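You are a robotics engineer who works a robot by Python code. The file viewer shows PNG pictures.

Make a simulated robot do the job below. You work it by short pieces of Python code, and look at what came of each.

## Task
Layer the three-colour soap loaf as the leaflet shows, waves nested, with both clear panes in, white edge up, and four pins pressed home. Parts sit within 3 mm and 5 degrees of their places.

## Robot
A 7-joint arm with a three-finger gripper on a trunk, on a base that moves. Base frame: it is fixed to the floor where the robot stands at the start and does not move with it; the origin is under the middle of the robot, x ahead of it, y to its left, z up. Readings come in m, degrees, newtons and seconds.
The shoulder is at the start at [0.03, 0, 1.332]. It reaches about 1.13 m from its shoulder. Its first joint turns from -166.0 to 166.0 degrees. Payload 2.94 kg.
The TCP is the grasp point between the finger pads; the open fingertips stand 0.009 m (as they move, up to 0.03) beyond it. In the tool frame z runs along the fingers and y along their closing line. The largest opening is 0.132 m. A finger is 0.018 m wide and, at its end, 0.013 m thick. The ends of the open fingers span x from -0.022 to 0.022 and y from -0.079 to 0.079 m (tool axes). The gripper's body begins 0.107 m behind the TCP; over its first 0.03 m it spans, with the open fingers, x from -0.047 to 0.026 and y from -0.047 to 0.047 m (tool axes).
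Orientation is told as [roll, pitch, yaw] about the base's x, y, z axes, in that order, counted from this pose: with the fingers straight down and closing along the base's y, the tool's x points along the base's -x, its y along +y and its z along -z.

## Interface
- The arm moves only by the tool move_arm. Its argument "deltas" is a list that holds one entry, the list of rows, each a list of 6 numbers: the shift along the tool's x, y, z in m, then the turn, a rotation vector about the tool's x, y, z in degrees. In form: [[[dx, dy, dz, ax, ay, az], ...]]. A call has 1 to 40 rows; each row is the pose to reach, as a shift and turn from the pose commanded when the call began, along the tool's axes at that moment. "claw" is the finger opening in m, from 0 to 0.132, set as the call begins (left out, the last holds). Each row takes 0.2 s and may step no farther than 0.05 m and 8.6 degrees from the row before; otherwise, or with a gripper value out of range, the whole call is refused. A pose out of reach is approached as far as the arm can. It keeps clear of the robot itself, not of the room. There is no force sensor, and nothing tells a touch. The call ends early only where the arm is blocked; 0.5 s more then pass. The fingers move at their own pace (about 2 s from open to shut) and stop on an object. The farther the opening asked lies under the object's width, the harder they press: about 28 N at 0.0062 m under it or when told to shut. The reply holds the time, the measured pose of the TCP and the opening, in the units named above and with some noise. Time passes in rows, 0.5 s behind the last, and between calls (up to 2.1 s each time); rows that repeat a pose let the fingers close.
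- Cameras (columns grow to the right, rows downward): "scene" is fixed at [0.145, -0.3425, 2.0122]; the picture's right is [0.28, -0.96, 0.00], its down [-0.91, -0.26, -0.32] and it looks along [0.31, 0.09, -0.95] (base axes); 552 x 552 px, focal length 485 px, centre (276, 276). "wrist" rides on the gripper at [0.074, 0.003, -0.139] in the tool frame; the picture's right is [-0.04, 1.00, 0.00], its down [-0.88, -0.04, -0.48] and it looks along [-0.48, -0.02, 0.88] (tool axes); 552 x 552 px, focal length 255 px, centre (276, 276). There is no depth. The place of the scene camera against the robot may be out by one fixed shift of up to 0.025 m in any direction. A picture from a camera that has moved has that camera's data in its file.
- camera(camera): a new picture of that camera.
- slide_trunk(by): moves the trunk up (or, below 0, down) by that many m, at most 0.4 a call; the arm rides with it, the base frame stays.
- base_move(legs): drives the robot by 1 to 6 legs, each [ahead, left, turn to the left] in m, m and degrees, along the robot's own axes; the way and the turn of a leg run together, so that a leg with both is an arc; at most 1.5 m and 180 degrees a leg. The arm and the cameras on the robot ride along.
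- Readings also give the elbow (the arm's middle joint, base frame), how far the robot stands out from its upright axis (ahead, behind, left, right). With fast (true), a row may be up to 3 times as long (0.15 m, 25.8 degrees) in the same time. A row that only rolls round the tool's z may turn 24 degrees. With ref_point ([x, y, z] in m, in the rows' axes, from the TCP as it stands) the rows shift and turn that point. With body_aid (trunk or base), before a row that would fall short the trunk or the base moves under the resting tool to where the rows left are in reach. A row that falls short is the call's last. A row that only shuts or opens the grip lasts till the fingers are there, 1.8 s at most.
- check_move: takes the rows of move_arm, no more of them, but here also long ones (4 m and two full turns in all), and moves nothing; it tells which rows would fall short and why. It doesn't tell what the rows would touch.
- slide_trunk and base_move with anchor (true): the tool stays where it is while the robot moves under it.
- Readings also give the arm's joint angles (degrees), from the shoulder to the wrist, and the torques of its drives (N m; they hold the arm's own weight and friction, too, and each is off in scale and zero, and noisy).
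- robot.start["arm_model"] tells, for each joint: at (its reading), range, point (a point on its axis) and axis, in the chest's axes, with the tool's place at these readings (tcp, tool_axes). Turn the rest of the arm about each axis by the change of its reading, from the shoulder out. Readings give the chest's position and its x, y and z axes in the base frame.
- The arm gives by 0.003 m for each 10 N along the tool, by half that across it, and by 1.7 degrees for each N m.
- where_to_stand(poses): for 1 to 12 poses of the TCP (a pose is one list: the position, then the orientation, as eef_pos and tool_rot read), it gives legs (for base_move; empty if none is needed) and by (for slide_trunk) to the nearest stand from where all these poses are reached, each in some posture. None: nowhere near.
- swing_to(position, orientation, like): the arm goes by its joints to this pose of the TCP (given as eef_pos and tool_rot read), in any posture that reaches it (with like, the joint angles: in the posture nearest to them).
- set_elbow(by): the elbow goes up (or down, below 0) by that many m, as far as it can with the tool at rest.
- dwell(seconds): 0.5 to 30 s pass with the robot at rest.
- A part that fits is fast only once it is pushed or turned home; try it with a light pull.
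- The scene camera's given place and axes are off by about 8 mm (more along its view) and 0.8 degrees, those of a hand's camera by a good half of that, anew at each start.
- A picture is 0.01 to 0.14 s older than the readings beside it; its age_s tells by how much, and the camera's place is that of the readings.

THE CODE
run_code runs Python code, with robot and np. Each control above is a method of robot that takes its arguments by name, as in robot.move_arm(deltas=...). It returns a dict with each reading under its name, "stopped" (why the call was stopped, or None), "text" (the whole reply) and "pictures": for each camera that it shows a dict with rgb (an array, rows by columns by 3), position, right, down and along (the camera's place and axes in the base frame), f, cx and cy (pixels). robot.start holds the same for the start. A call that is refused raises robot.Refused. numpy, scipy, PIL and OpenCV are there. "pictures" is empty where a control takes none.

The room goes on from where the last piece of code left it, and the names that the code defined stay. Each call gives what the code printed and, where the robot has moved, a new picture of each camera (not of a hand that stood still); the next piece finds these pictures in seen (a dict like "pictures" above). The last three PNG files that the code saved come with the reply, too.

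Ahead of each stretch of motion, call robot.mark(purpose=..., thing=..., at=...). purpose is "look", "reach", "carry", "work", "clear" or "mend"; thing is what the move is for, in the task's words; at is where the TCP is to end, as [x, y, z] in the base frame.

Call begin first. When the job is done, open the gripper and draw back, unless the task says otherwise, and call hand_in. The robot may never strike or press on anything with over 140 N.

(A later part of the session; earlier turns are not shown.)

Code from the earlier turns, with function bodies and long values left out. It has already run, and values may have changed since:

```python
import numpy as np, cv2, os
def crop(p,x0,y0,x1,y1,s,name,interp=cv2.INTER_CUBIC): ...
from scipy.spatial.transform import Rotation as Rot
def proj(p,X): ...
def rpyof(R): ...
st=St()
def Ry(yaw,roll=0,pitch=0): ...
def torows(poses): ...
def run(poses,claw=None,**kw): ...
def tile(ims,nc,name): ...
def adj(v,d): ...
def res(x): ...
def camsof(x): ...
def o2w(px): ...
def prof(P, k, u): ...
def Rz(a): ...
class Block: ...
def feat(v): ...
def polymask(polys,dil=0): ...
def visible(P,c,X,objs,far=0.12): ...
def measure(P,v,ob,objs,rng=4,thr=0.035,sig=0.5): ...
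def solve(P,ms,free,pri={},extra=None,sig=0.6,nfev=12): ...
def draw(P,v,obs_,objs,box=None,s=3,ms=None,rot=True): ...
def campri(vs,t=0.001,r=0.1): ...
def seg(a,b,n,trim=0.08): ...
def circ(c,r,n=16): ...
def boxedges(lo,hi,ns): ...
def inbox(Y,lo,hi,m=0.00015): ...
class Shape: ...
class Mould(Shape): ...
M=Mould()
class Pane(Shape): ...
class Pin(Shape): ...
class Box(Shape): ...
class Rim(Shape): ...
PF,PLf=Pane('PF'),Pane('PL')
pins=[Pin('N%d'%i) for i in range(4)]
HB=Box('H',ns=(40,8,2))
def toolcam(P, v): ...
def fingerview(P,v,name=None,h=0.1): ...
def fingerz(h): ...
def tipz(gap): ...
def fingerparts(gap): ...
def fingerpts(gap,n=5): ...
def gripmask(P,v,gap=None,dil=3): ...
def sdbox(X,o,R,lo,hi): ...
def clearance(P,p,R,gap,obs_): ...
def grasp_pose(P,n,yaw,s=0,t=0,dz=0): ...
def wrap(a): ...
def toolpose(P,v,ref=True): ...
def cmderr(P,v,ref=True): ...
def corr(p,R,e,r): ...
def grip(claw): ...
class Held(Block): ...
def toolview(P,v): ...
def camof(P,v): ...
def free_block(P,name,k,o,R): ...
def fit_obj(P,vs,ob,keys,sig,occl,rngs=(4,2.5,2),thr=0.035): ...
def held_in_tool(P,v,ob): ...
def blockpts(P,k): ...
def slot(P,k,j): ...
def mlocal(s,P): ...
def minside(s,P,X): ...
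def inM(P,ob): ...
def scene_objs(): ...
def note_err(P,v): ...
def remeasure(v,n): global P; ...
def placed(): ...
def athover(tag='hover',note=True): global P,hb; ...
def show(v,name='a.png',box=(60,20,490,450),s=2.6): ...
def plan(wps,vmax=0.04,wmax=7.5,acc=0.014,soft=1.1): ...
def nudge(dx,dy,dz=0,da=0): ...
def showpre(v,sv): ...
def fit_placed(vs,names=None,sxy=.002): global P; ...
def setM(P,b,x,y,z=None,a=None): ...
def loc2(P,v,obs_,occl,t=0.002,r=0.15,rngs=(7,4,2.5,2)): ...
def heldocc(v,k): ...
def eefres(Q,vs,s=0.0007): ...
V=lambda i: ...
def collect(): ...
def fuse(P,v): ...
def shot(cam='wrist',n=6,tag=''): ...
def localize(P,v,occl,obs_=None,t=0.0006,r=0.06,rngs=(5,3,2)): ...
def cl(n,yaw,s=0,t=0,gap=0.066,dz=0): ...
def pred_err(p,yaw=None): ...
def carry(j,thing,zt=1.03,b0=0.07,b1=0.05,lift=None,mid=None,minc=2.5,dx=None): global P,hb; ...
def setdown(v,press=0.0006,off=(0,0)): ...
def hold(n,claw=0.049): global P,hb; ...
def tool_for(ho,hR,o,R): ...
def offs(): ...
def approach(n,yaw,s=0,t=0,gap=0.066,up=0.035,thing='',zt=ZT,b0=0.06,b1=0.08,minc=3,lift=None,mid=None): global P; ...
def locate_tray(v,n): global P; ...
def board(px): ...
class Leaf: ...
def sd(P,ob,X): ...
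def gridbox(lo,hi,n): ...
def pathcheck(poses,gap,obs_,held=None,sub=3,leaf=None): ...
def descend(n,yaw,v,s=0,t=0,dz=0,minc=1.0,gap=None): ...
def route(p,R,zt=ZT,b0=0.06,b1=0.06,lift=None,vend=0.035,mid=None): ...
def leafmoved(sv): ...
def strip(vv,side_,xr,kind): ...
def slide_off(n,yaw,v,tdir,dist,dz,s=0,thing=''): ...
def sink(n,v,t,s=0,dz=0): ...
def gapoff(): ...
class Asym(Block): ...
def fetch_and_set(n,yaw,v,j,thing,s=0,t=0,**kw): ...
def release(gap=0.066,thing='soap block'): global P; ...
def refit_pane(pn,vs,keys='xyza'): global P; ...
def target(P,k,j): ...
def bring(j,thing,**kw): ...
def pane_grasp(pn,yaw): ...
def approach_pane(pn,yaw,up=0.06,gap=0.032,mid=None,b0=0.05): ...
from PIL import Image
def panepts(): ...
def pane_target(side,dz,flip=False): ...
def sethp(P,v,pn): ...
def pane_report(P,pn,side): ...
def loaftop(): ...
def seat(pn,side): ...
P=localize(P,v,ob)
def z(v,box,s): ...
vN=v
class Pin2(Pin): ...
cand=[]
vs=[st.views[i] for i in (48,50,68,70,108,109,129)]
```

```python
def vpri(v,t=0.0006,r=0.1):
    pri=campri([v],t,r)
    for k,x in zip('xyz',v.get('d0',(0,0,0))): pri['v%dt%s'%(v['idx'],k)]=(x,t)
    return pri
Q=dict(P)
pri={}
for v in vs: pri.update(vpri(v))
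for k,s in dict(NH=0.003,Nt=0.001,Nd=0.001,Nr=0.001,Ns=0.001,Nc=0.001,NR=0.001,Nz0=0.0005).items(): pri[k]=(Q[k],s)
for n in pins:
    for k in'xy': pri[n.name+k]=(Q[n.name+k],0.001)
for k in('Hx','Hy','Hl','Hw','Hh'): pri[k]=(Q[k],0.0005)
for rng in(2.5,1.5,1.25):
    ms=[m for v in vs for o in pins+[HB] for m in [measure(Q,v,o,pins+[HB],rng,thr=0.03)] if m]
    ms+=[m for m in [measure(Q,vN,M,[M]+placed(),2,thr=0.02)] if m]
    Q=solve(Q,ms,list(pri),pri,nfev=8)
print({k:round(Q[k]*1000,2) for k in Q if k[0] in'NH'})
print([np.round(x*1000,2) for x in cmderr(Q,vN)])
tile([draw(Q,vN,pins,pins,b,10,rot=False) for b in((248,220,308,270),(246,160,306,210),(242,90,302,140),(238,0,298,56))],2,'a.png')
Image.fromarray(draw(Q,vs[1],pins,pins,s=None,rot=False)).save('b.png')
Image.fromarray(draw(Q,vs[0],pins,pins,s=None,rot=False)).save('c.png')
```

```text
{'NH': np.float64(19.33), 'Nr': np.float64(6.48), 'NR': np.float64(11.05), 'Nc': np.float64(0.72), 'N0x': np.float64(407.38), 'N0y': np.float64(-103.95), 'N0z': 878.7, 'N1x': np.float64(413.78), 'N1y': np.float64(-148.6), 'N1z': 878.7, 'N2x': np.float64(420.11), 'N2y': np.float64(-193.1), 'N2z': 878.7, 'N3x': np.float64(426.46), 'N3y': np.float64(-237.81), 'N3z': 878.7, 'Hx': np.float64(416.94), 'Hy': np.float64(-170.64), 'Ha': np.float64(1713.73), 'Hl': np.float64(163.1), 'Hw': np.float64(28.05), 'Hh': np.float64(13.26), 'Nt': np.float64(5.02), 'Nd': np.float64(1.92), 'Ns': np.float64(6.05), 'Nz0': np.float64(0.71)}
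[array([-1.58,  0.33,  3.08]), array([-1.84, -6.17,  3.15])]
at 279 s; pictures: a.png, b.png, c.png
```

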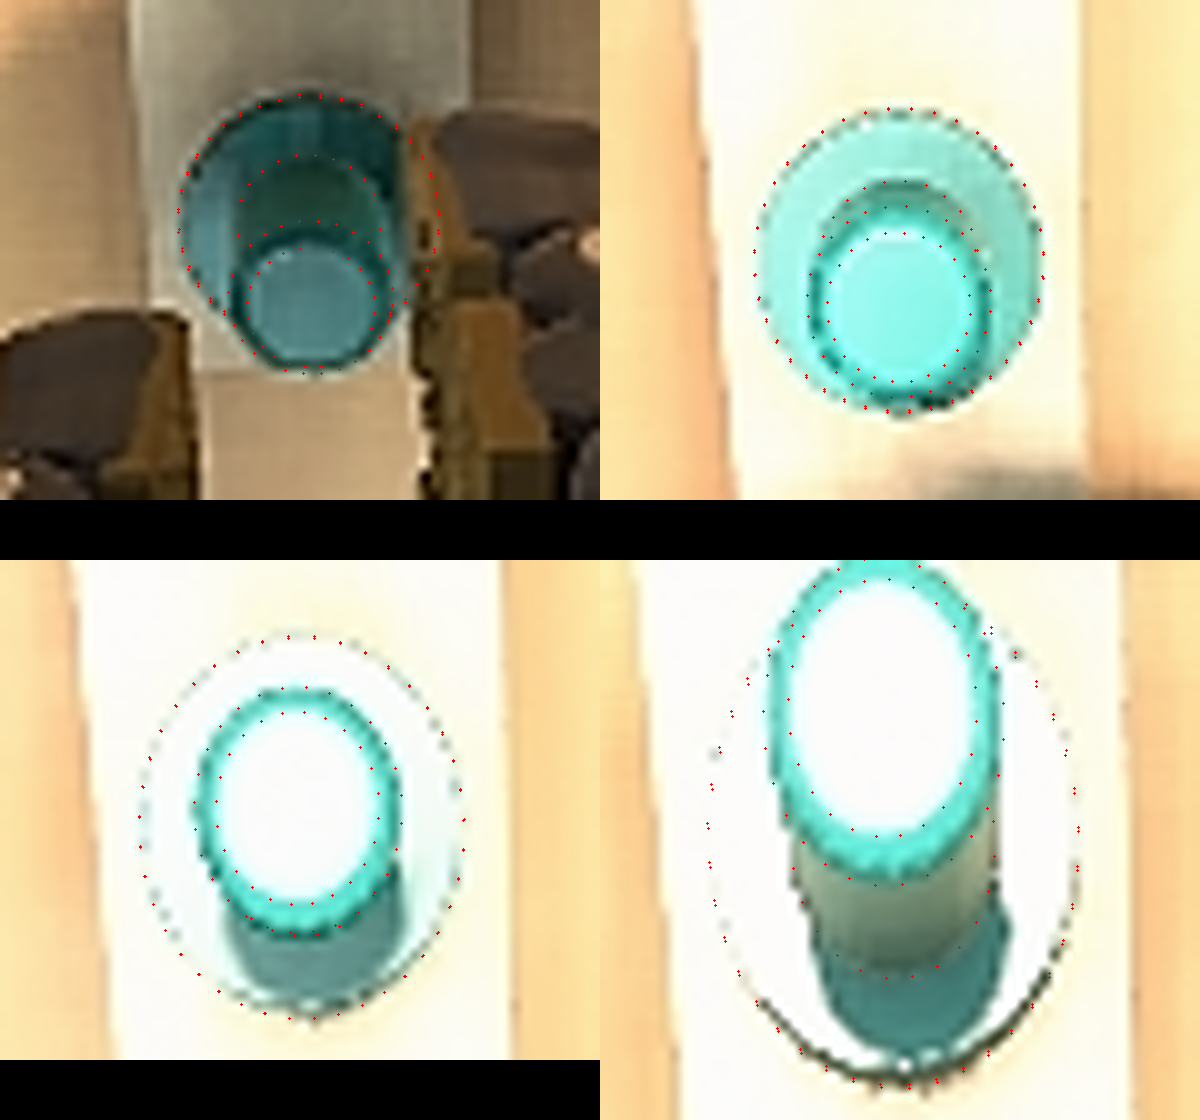

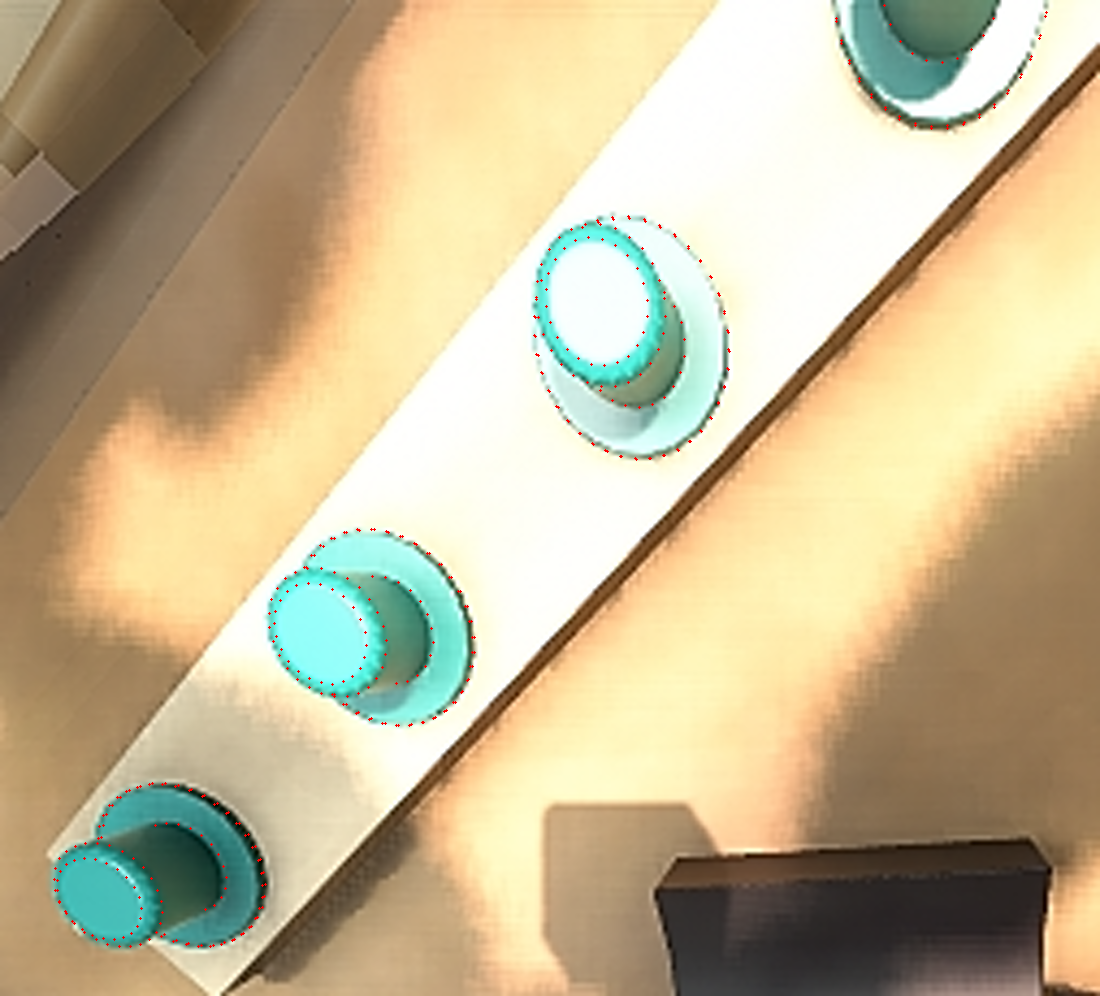

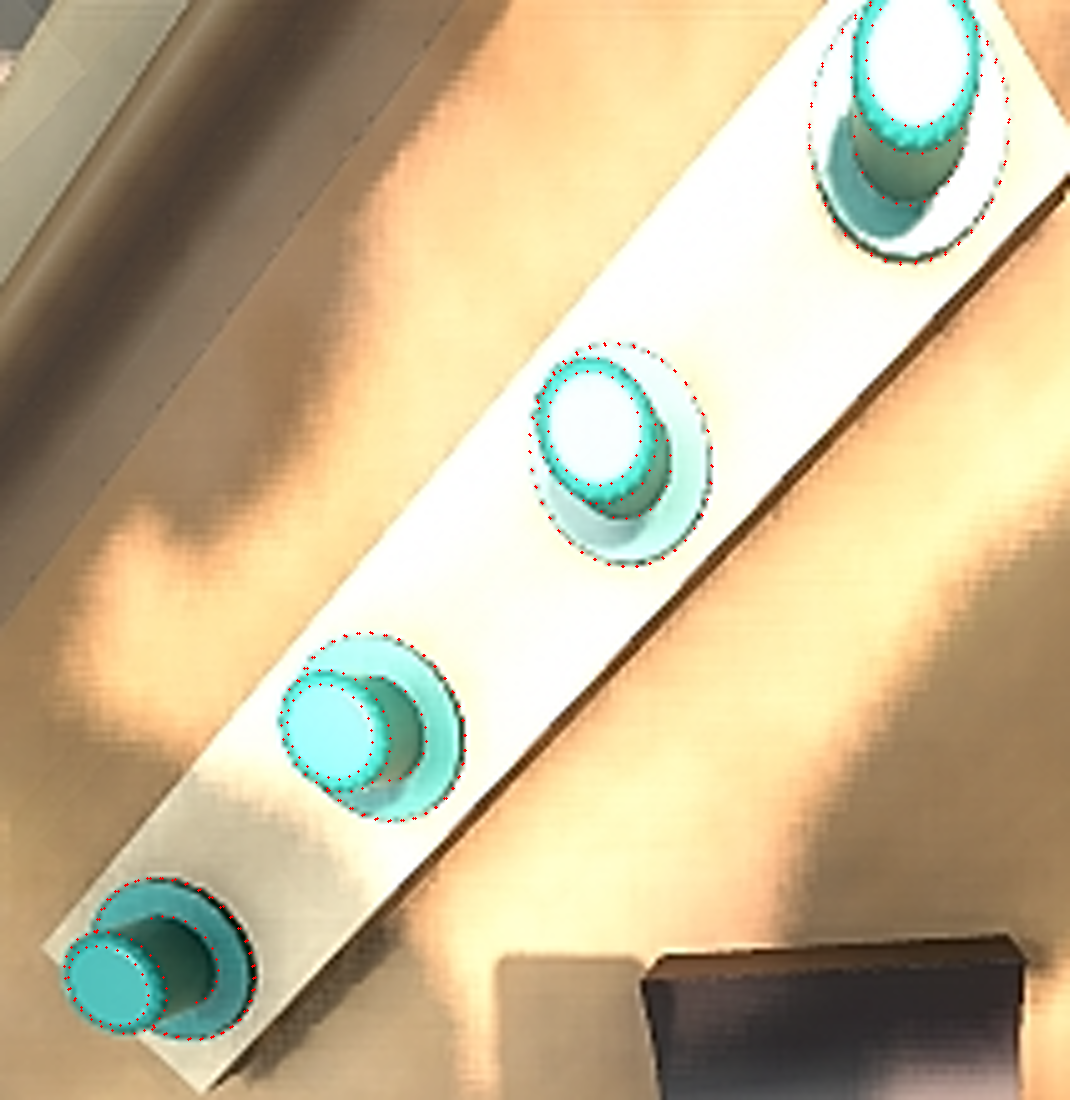

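```python
P=Q; P.update(Nz0=0.,Nc=0.0015,NH=0.02004)
def pin_grasp(n,yaw=-82):
    o=n.frame(P)[0]; R=Ry(yaw); return np.r_[o[:2],0.911]-R@[0,0.0004,0],R
n=pins[3]
g,Rg=pin_grasp(n)
e,r=note_err(P,vN); ep,rp=pred_err(g,-82); print(e*1000,ep*1000,r*1000,rp*1000)
p,R=corr(g,Rg,0.6*e+0.4*ep,0.6*r+0.4*rp)
pl=plan([(p,R,0,0.015)]); print(len(pl),pathcheck(pl,0.026,scene_objs()))
run(pl,0.026)
v=shot('wrist',8,'N3 at grasp'); v['mask']=gripmask(P,v,dil=2); vN1=v
P=localize(P,v,pins+[HB],obs_=pins+[HB],rngs=(3,2,1.25)); print(localize.d,[np.round(x*1000,2) for x in cmderr(P,v)])
o,R=held_in_tool(P,v,n); print(o*1000,R[:,2].round(4))
Image.fromarray(draw(P,v,pins+[HB],pins+[HB],box=(220,130,340,290),s=7,rot=False)).save('a.png')
```

```text
[-1.5828  0.3334  3.0843] [-1.0735  0.4591  2.1515] [-1.8398 -6.1731  3.1513] [-2.1156 -2.9005  1.4696]
leaflet clearance (215.8, 'leaflet', 4)
5 [(1.9, 'H', 4), (5.6, 'N3', 4), (17.3, 'N2', 1), (30.6, 'rim', 4)]
t 280.4 pos [0.4253, -0.2373, 0.91] rot [0.0, 0.1, -81.9] gap 0.0267 err mm [-2.1  1.   1.7] deg [-0.01 -0.26  0.24] stopped None
[ 0.5  0.1 -0.2] [array([-0.65,  0.68,  2.33]), array([-2.34, -7.04,  4.56])]
[-0.1719 -0.4323 31.922 ] [-0.0007  0.0021 -1.    ]
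at 280 s; pictures: scene, wrist, a.png
```

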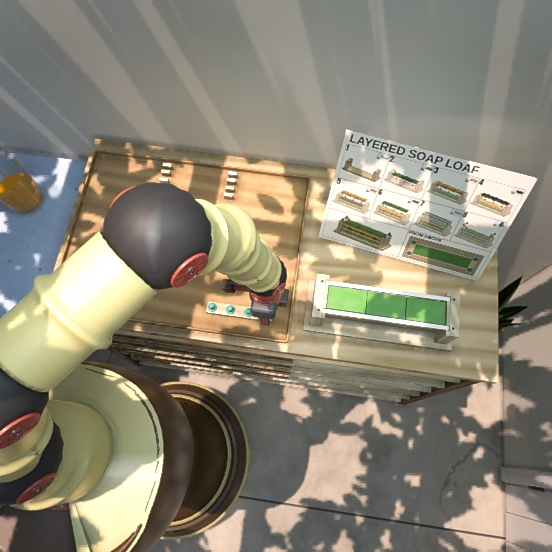

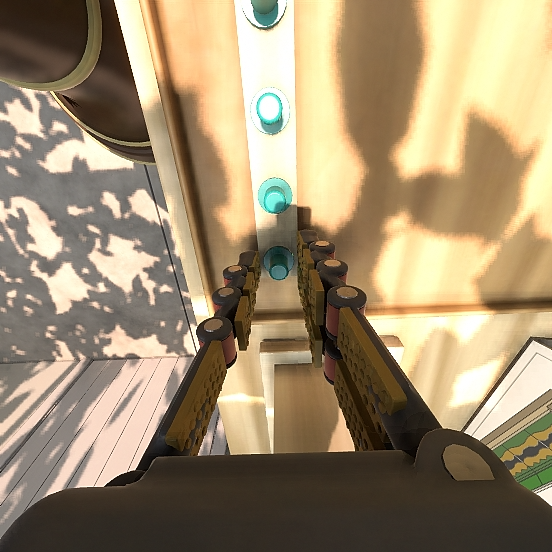

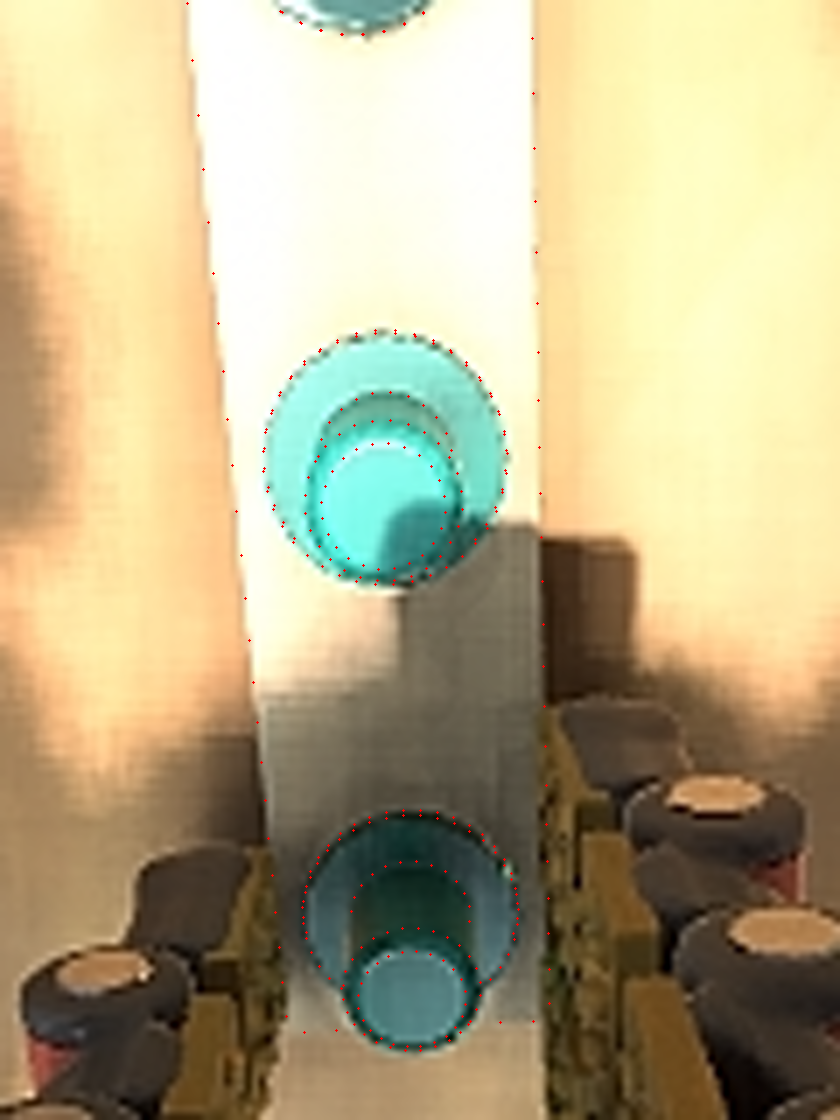

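```python
note_err(P,vN1)
run([(st.p+st.R@[-0.0001,-0.0006,0],st.R)]*3,0.002)
v=shot('wrist',8,'N3 gripped'); v['mask']=gripmask(P,v,dil=1); vN2=v
P=localize(P,v,pins+[HB],obs_=pins[:3]+[HB],rngs=(3,2,1.25)); print(localize.d,[np.round(x*1000,2) for x in cmderr(P,v)])
o,R=held_in_tool(P,v,n); print(o*1000,R[:,2].round(4))
tile([draw(P,v,x,pins+[HB],box=(250,225,310,295),s=10,rot=False) for x in(pins,[])],2,'a.png')
```

```text
t 282.2 pos [0.4251, -0.2368, 0.91] rot [-0.1, 0.2, -81.9] gap 0.0111 err mm [-1.8  1.6  1.7] deg [ 0.07 -0.15  0.24] stopped None
[ 0.3 -0.4  0.4] [array([-0.57,  0.56,  2.55]), array([-0.98, -5.64,  3.87])]
[ 0.005   0.1491 32.1441] [ 0.0009  0.0009 -1.    ]
at 282 s; pictures: scene, wrist, a.png
```

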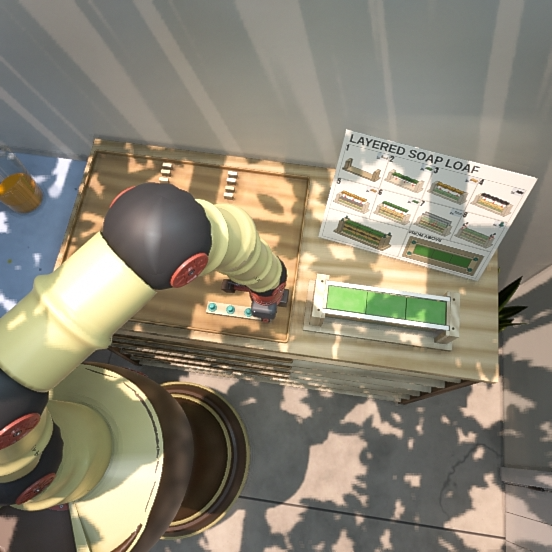

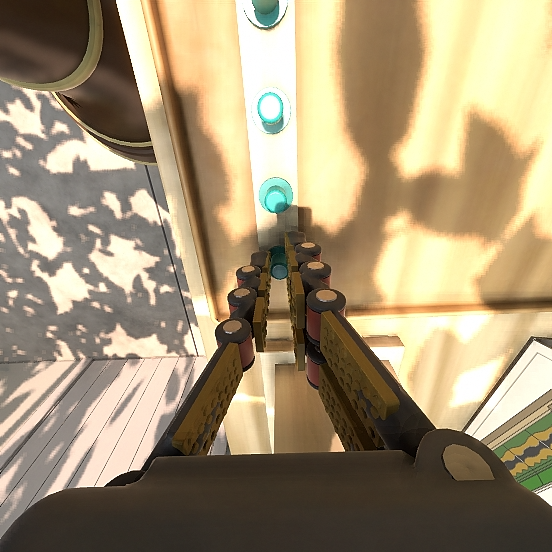

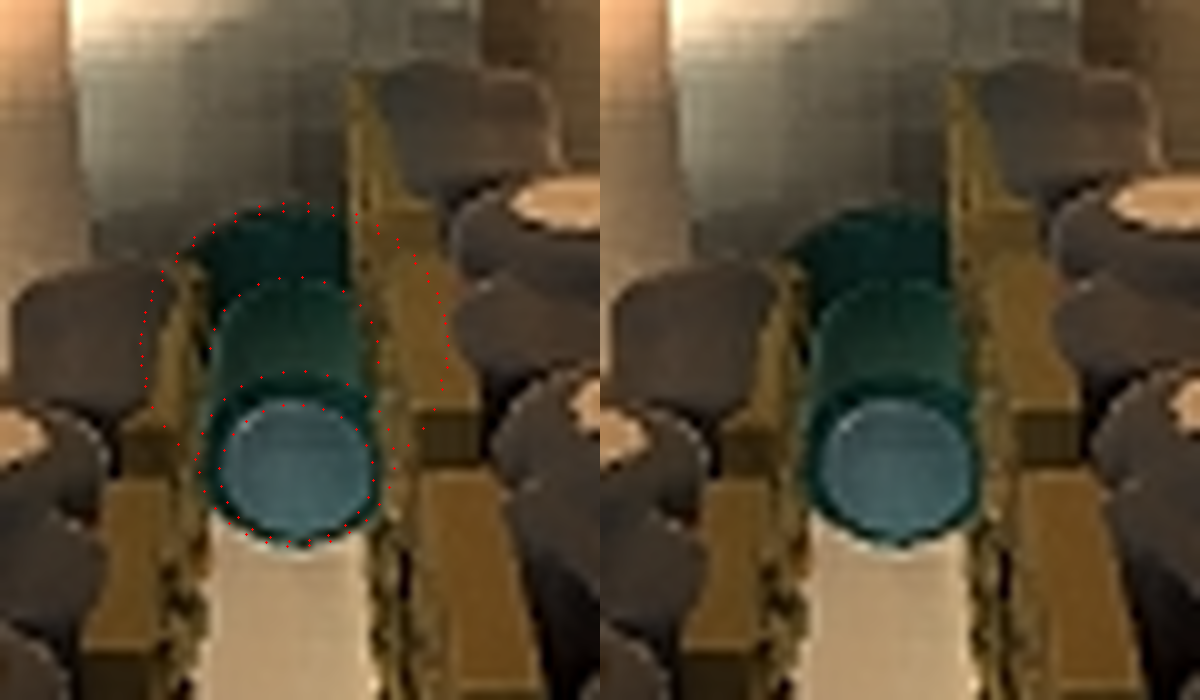

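```python
def pinmask():
    poly=np.array([(170,120),(190,235),(222,290),(215,400),(203,470),(215,580),(355,580),(368,470),(350,380),(338,260),(338,120)])/10+[250,225]
    m=np.zeros((5520,5520),np.uint8); cv2.fillPoly(m,[np.round(poly*10).astype(np.int32)],1)
    return ~(m[5::10,5::10]>0)
PM=pinmask()
def fitpin(P,v,n,sig=(0.0006,0.0006,0.0004,0.006,0.006)):
    w=dict(v); w['mask']=PM
    return fit_obj(P,[w],n,'xyzrp',sig,[n],rngs=(1.75,1.25,1.25),thr=0.02)
Q=fitpin(P,vN2,n); print(fit_obj.q)
o,R=held_in_tool(Q,vN2,n); print(o*1000,R[:,2].round(4))
hp=dict(o=o.copy(),R=R.copy())
Image.fromarray(draw(Q,vN2,[n],[n],box=(250,225,310,295),s=10,rot=False)).save('a.png')
LS=0.013
def pinpts(): return np.vstack([circ((0,0,0),0.011,12)[0],circ((0,0,-LS),0.003,6)[0]])@hp['R'].T+hp['o']
def hole(sx,sy):
    mo,mR=M.frame(P); return mo+mR@[sx*P['Mhx'],sy*P['Mhy'],P['Mh']]
def pin_target(h,dz,yaw=-82):
    R=Ry(yaw); ax=R@hp['R'][:,2]; rv=np.cross(ax,[0,0,1.]); R=Rot.from_rotvec(rv).as_matrix()@R
    return h+[0,0,dz]-R@hp['o'],R
h=hole(-1,1); pt,Rt=pin_target(h,0.0165); print(h,pt,rpyof(Rt))
e,r=pred_err(pt,-82); print(e*1000,r*1000)
p,R=corr(pt,Rt,e,r)
pl=plan([(st.p+[0,0,0.02],st.R,0.004,0.010),(np.r_[st.p[:2],1.04],st.R,0.05,0.04),(np.r_[p[:2],1.04],R,0.02,0.045),(p,R,0,0.02)],vmax=0.045,acc=0.012)
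print(len(pl),pathcheck(pl,0.011,[x for x in scene_objs() if x is not n and x is not HB],pinpts()))
t_=robot.check_move(deltas=[torows(pl)])['text']; print(t_); assert t_.startswith('every')
print(np.array([q[0] for q in pl]))
```

```text
(57, 0.39)
[-0.1224  0.2118 32.1673] [ 0.0017  0.0008 -1.    ]
[ 0.4938 -0.6555  0.9638] [ 0.4935 -0.6555  1.0125] [  0.0478   0.097  -82.    ]
[-0.7194  0.4566  2.7442] [-1.707  -2.7123  1.2631]
leaflet clearance (188.5, 'leaflet', 18)
19 [(3.5, 'mould', 18), (7.8, 'PF', 18), (15.8, 'N2', 1), (16.9, 'G5cm', 18)]
every row is in reach
[[ 0.4269 -0.2384  0.9154]
 [ 0.4269 -0.2384  0.9252]
 [ 0.4269 -0.2384  0.9417]
 [ 0.4269 -0.2384  0.9697]
 [ 0.4272 -0.2403  1.0076]
 [ 0.4314 -0.2664  1.0369]
 [ 0.4383 -0.3092  1.04  ]
 [ 0.4453 -0.3527  1.04  ]
 [ 0.4523 -0.3961  1.04  ]
 [ 0.4593 -0.4395  1.04  ]
 [ 0.4663 -0.483   1.04  ]
 [ 0.4733 -0.5264  1.04  ]
 [ 0.4803 -0.5698  1.04  ]
 [ 0.4871 -0.6117  1.04  ]
 [ 0.4922 -0.6435  1.0391]
 [ 0.4942 -0.6557  1.0241]
 [ 0.4942 -0.6559  1.0143]
 [ 0.4942 -0.6559  1.011 ]
 [ 0.4942 -0.6559  1.0098]]
at 282 s; pictures: scene, wrist, a.png
```

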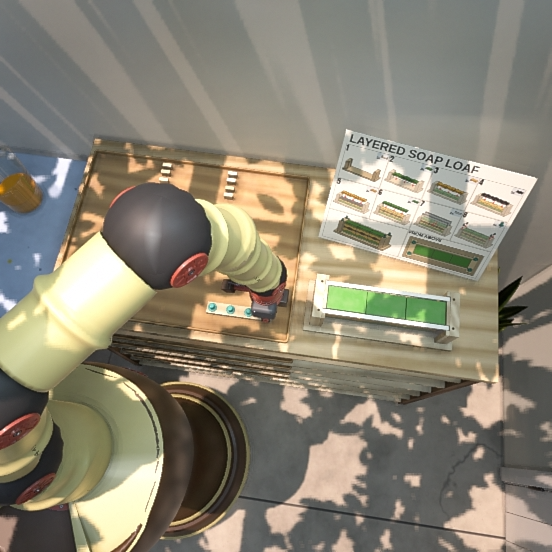

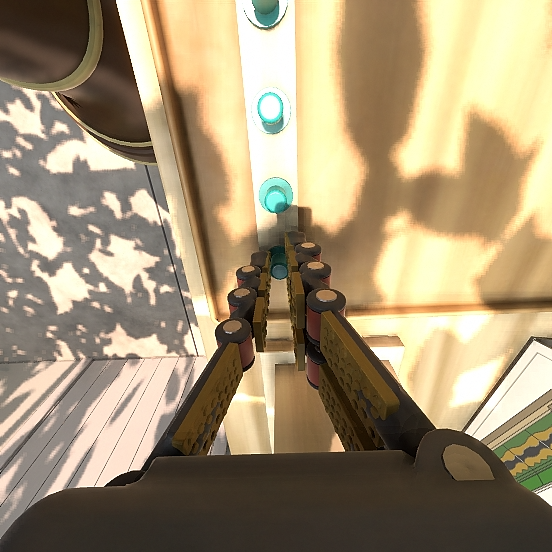

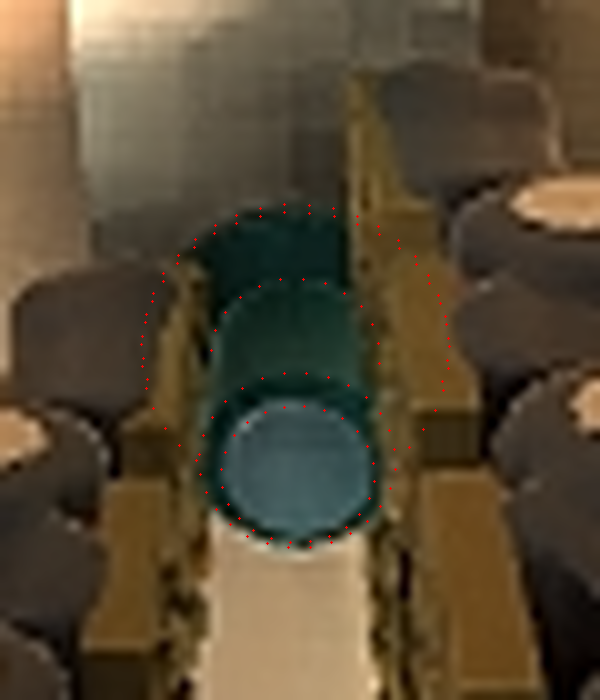

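```python
robot.mark(purpose='carry',thing='pin',at=[float(x) for x in pin_target(h,0.0)[0]])
run(pl)
def pinview(tag,n,h,refit=True):
    global P
    v=shot('wrist',8,tag); v['mask']=gripmask(P,v,dil=2)
    def put():
        tp,tR=toolpose(P,v); o=tp+tR@hp['o']; ax=tR@hp['R'][:,2]
        P.update({n.name+'x':o[0],n.name+'y':o[1],n.name+'z':o[2],n.name+'r':-ax[1],n.name+'p':ax[0]})
    put()
    oc=[M,PF,PLf,n]+placed()[-6:]+done_pins
    P=localize(P,v,oc,obs_=[M]+placed()[-3:],rngs=(4,2.5,1.5)); put()
    mo,mR=M.frame(P)
    def rep(Q,t):
        o,R=n.frame(Q); print(t,'collar-hole (mould axes)',np.round(mR.T@(o-h)*1000,2),'tip',np.round(mR.T@(o-R[:,2]*0.012-h)*1000,2),'lean deg',np.round(np.degrees(mR.T@R[:,2])[:2],2))
    print('loc',localize.d,[np.round(x*1000,2) for x in cmderr(P,v)],v['r']['joint torques']); rep(P,'rigid')
    Q=fitpin(P,v,n,(0.0006,0.0006,0.0004,0.01,0.01)); rep(Q,'fit  '); o,R=held_in_tool(Q,v,n); print(fit_obj.q,'in tool',np.round(o*1000,2),R[:,2].round(4))
    pinview.Q=Q
    return v
done_pins=[]
v=pinview('N3 hover',n,h); vA=v
oc=[M,PF,PLf,n]+placed()[-3:]
Image.fromarray(draw(pinview.Q,v,oc,oc,box=(215,130,425,310),s=5.5,rot=False)).save('a.png')
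Image.fromarray(draw(pinview.Q,v,[],oc,box=(250,205,310,295),s=10,rot=False)).save('c.png')
sv=shot('scene',8,'N3 hover'); crop(sv,420,270,500,350,10,'b.png')
```

```text
t 287.0 pos [0.4928, -0.6546, 1.0119] rot [-0.1, 0.2, -81.9] gap 0.0111 err mm [-1.4  1.3  2.1] deg [-0.02  0.01  0.17] stopped None
loc [ 0.2 -0.5 -0.4] [array([-0.12,  0.65,  2.04]), array([-2.54, -4.71,  3.88])] [-0.09, -32.32, -30.21, -17.41, 0.03, 0.32, -0.05]
rigid collar-hole (mould axes) [ 0.07 -0.68 15.8 ] tip [ 0.05 -0.7   3.8 ] lean deg [0.06 0.11]
fit   collar-hole (mould axes) [-0.11 -0.64 15.83] tip [-0.11 -0.67  3.83] lean deg [-0.02  0.12]
(52, 0.39) in tool [-0.3   0.18 32.13] [ 0.0002  0.0006 -1.    ]
at 287 s; pictures: scene, wrist, a.png, c.png, b.png
```

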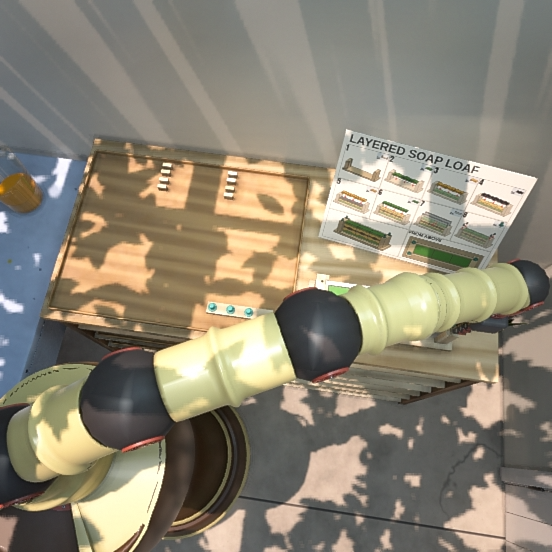

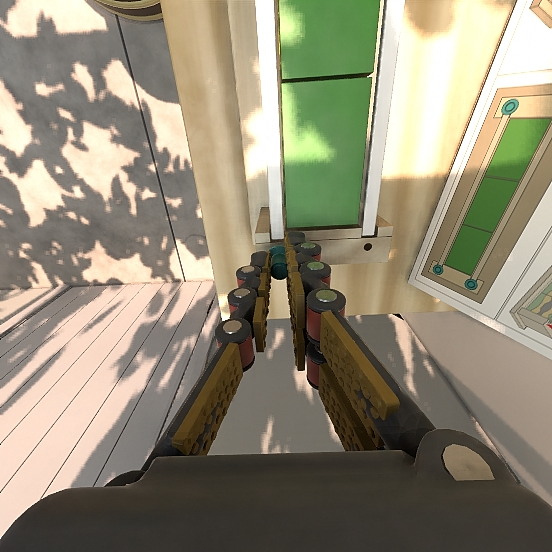

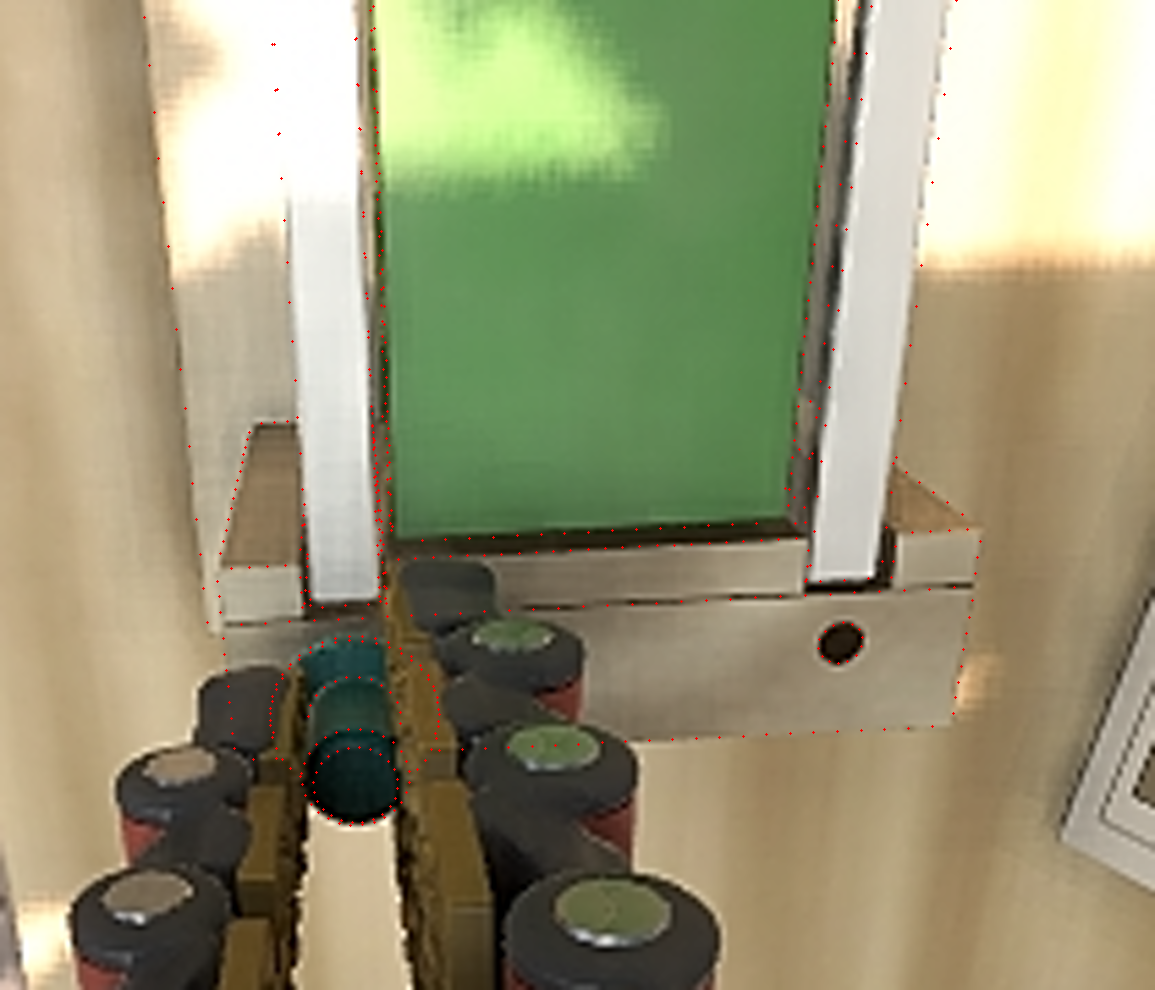

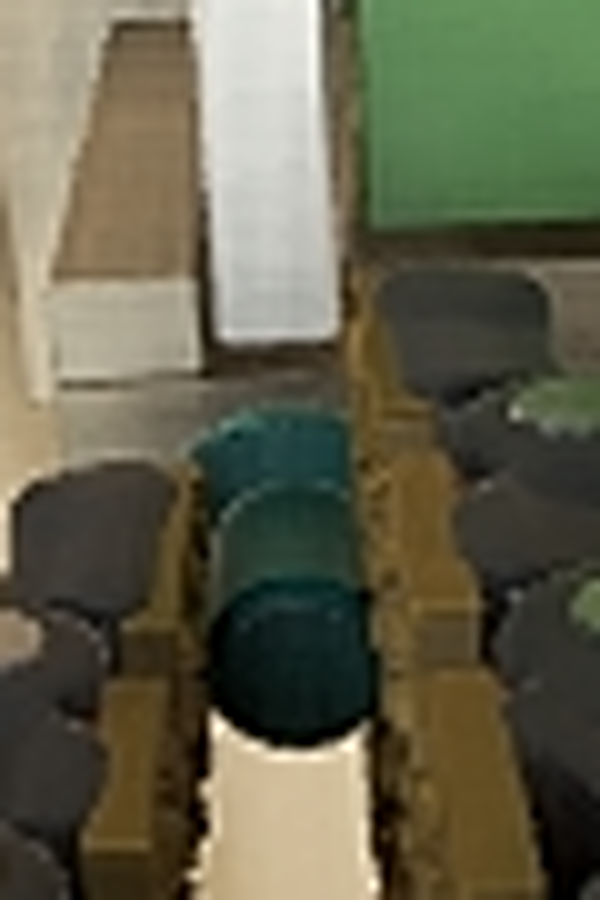

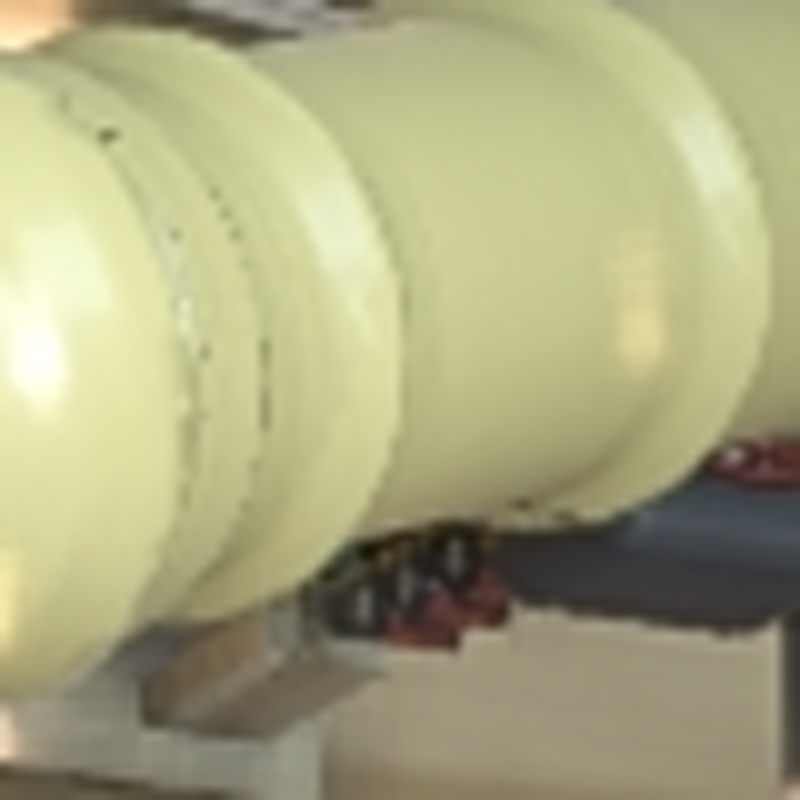

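```python
note_err(P,vA)
def feed(dxy,dz,steps=(0.15,0.3,0.45,0.6,0.75,0.9,1)):
    mo,mR=M.frame(P); d=mR@[dxy[0]/1000,dxy[1]/1000,0]
    return [(st.p+d*min(1,0.7*(i+1))+[0,0,-dz/1000*f],st.R) for i,f in enumerate(steps)]
run(feed((0.35,0.32),8.5))
v=pinview('N3 half',n,h); vB=v
tile([draw(pinview.Q,v,x,oc,box=(250,205,310,295),s=10,rot=False) for x in([M,n],[])],2,'c.png')
```

```text
t 288.5 pos [0.4921, -0.6559, 1.0044] rot [-0.1, 0.1, -81.9] gap 0.0111 err mm [-1.8 -0.3  3.1] deg [-0.12 -0.01  0.17] stopped None
loc [ 0.2 -0.4 -0.2] [array([-0.31, -0.14,  3.59]), array([-4.14, -3.13,  2.89])] [-2.11, -31.5, -29.23, -16.32, 0.2, 0.45, -0.03]
rigid collar-hole (mould axes) [-0.38 -0.    8.84] tip [-0.41 -0.   -3.16] lean deg [0.14 0.  ]
fit   collar-hole (mould axes) [-0.58  0.01  8.89] tip [-0.61  0.02 -3.11] lean deg [ 0.16 -0.01]
(52, 0.4) in tool [-0.32  0.19 32.12] [ 0.0021  0.0012 -1.    ]
at 289 s; pictures: scene, wrist, c.png
```

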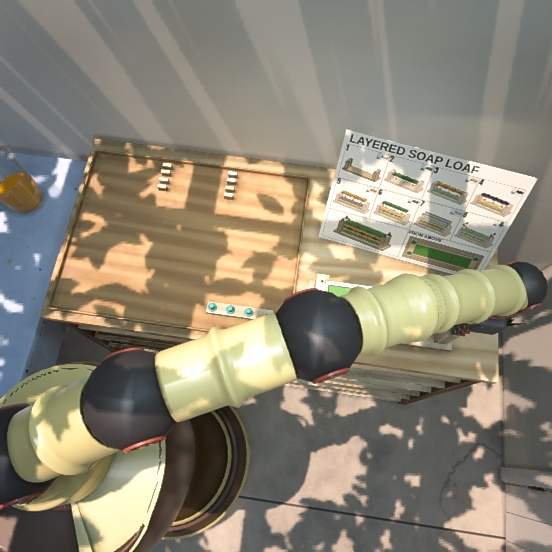

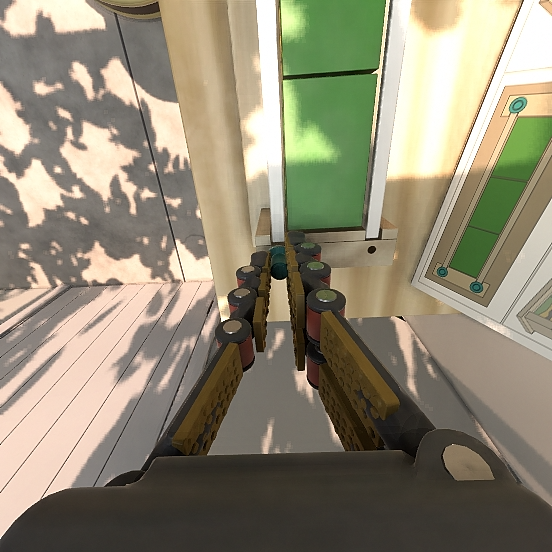

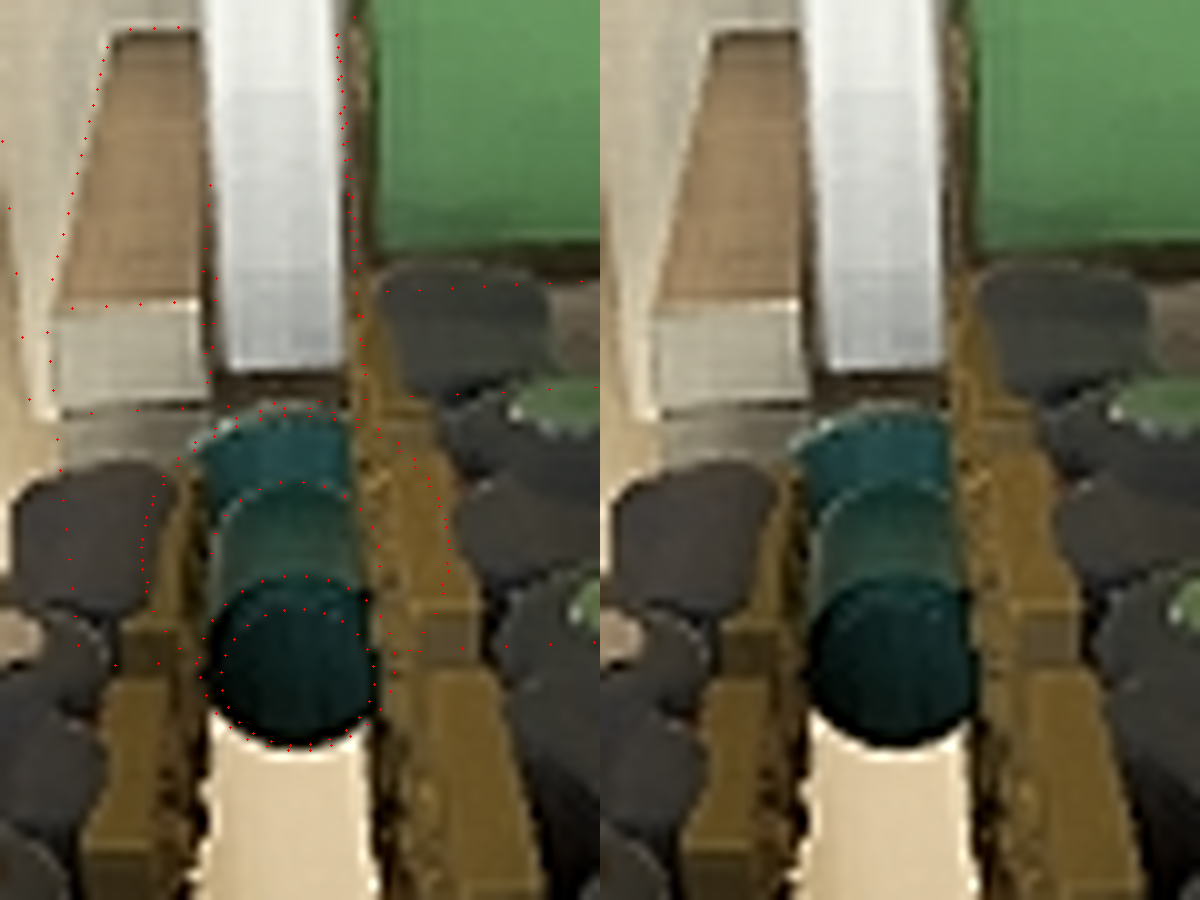

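```python
robot.mark(purpose='work',thing='pin',at=[float(x) for x in pin_target(h,0.0)[0]])
run(feed((0.45,0.0),6.0,(0.2,0.45,0.7,0.9,1)))
v=pinview('N3 low',n,h); vC=v
tile([draw(pinview.Q,v,x,oc,box=(250,205,310,295),s=10,rot=False) for x in([M,n],[])],2,'c.png')
```

```text
t 289.6 pos [0.4923, -0.656, 1.0023] rot [-0.1, -0.1, -81.9] gap 0.0111 err mm [-1.5 -0.8  7. ] deg [-0.31 -0.04  0.17] stopped None
loc [ 0.3 -0.2 -0.7] [array([-0.45, -0.22,  6.43]), array([-7.88, -5.09,  3.36])] [-1.56, -28.85, -26.71, -13.85, 0.33, 0.75, -0.07]
rigid collar-hole (mould axes) [-0.12  0.1   5.69] tip [-0.2   0.08 -6.31] lean deg [0.37 0.09]
fit   collar-hole (mould axes) [-0.31  0.13  5.74] tip [-0.38  0.12 -6.26] lean deg [0.3  0.05]
(50, 0.35) in tool [-0.32  0.18 32.11] [ 0.0005  0.0014 -1.    ]
at 290 s; pictures: scene, wrist, c.png
```

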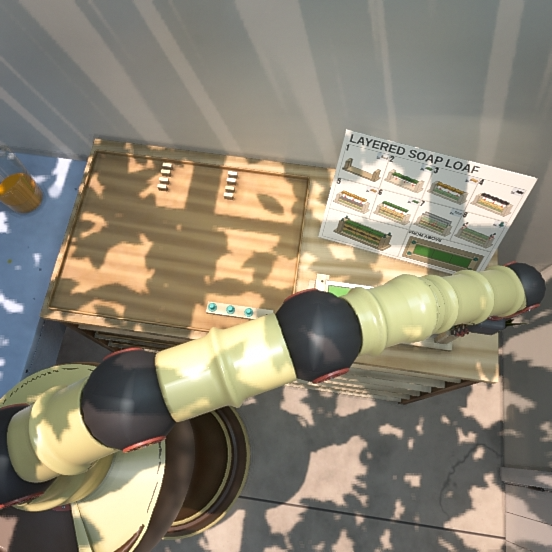

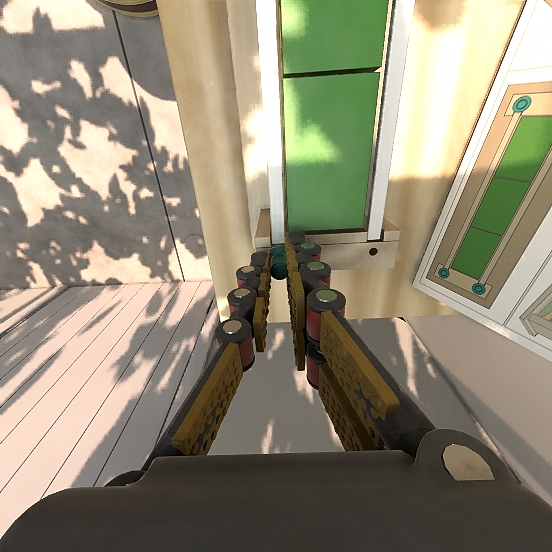

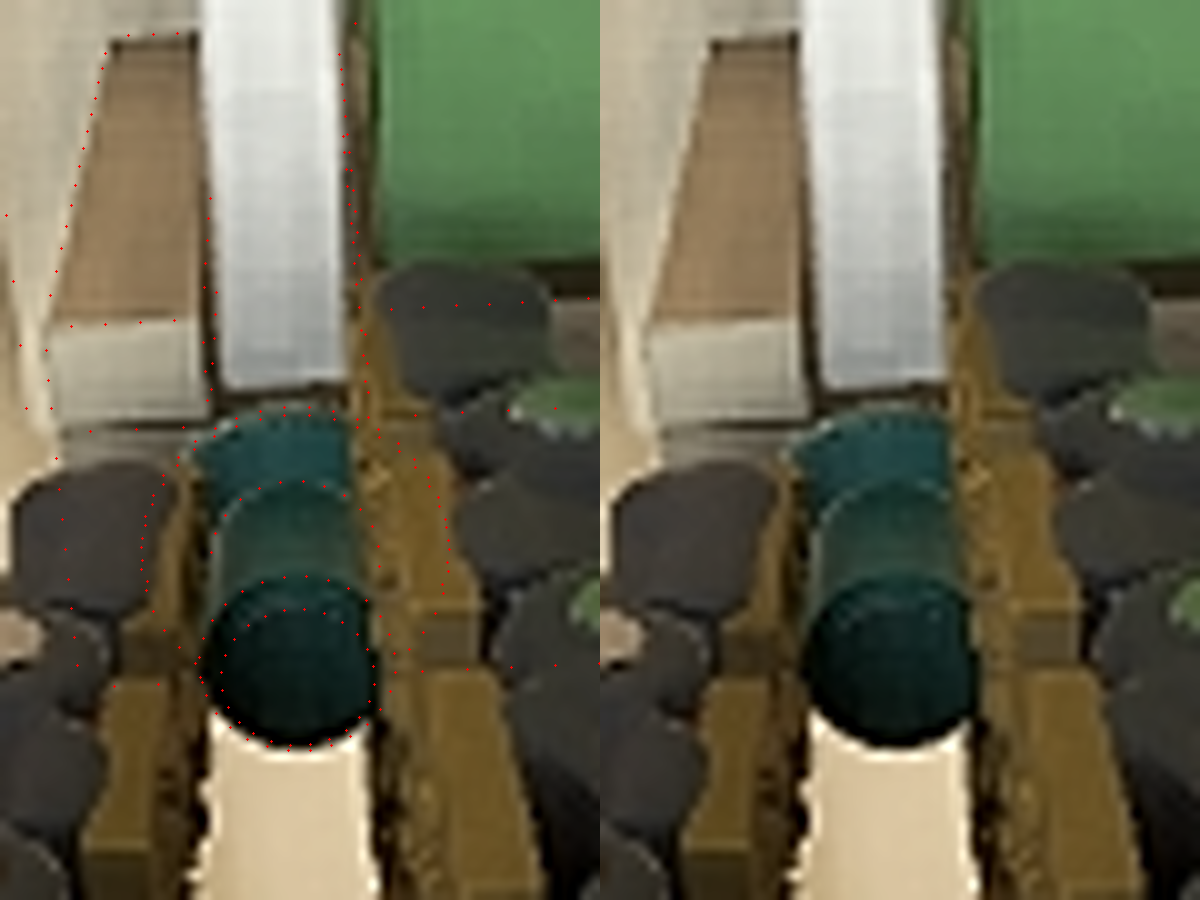

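```python
run(feed((0.2,-0.1),9.5,(0.15,0.35,0.55,0.75,0.9,1)))
v=pinview('N3 pressed',n,h); vD=v
tile([draw(pinview.Q,v,x,oc,box=(250,205,310,295),s=10,rot=False) for x in([M,n],[])],2,'c.png')
```

```text
t 291.0 pos [0.4935, -0.6557, 0.9967] rot [-0.2, 0.0, -81.9] gap 0.0111 err mm [-0.4 -0.7 10.9] deg [-0.23  0.08  0.17] stopped None
loc [-0.7  0.2 -1.2] [array([-0.31, -0.71,  9.92]), array([-6.57, -4.02,  2.46])] [-3.13, -24.99, -21.32, -10.74, 0.72, -0.08, -0.02]
rigid collar-hole (mould axes) [-0.37 -0.04 -0.32] tip [ -0.43  -0.05 -12.32] lean deg [0.29 0.04]
fit   collar-hole (mould axes) [-0.42 -0.16 -0.28] tip [ -0.47  -0.15 -12.28] lean deg [ 0.2  -0.05]
(50, 0.37) in tool [-0.18  0.33 32.12] [ 0.0003  0.0023 -1.    ]
at 291 s; pictures: scene, wrist, c.png
```

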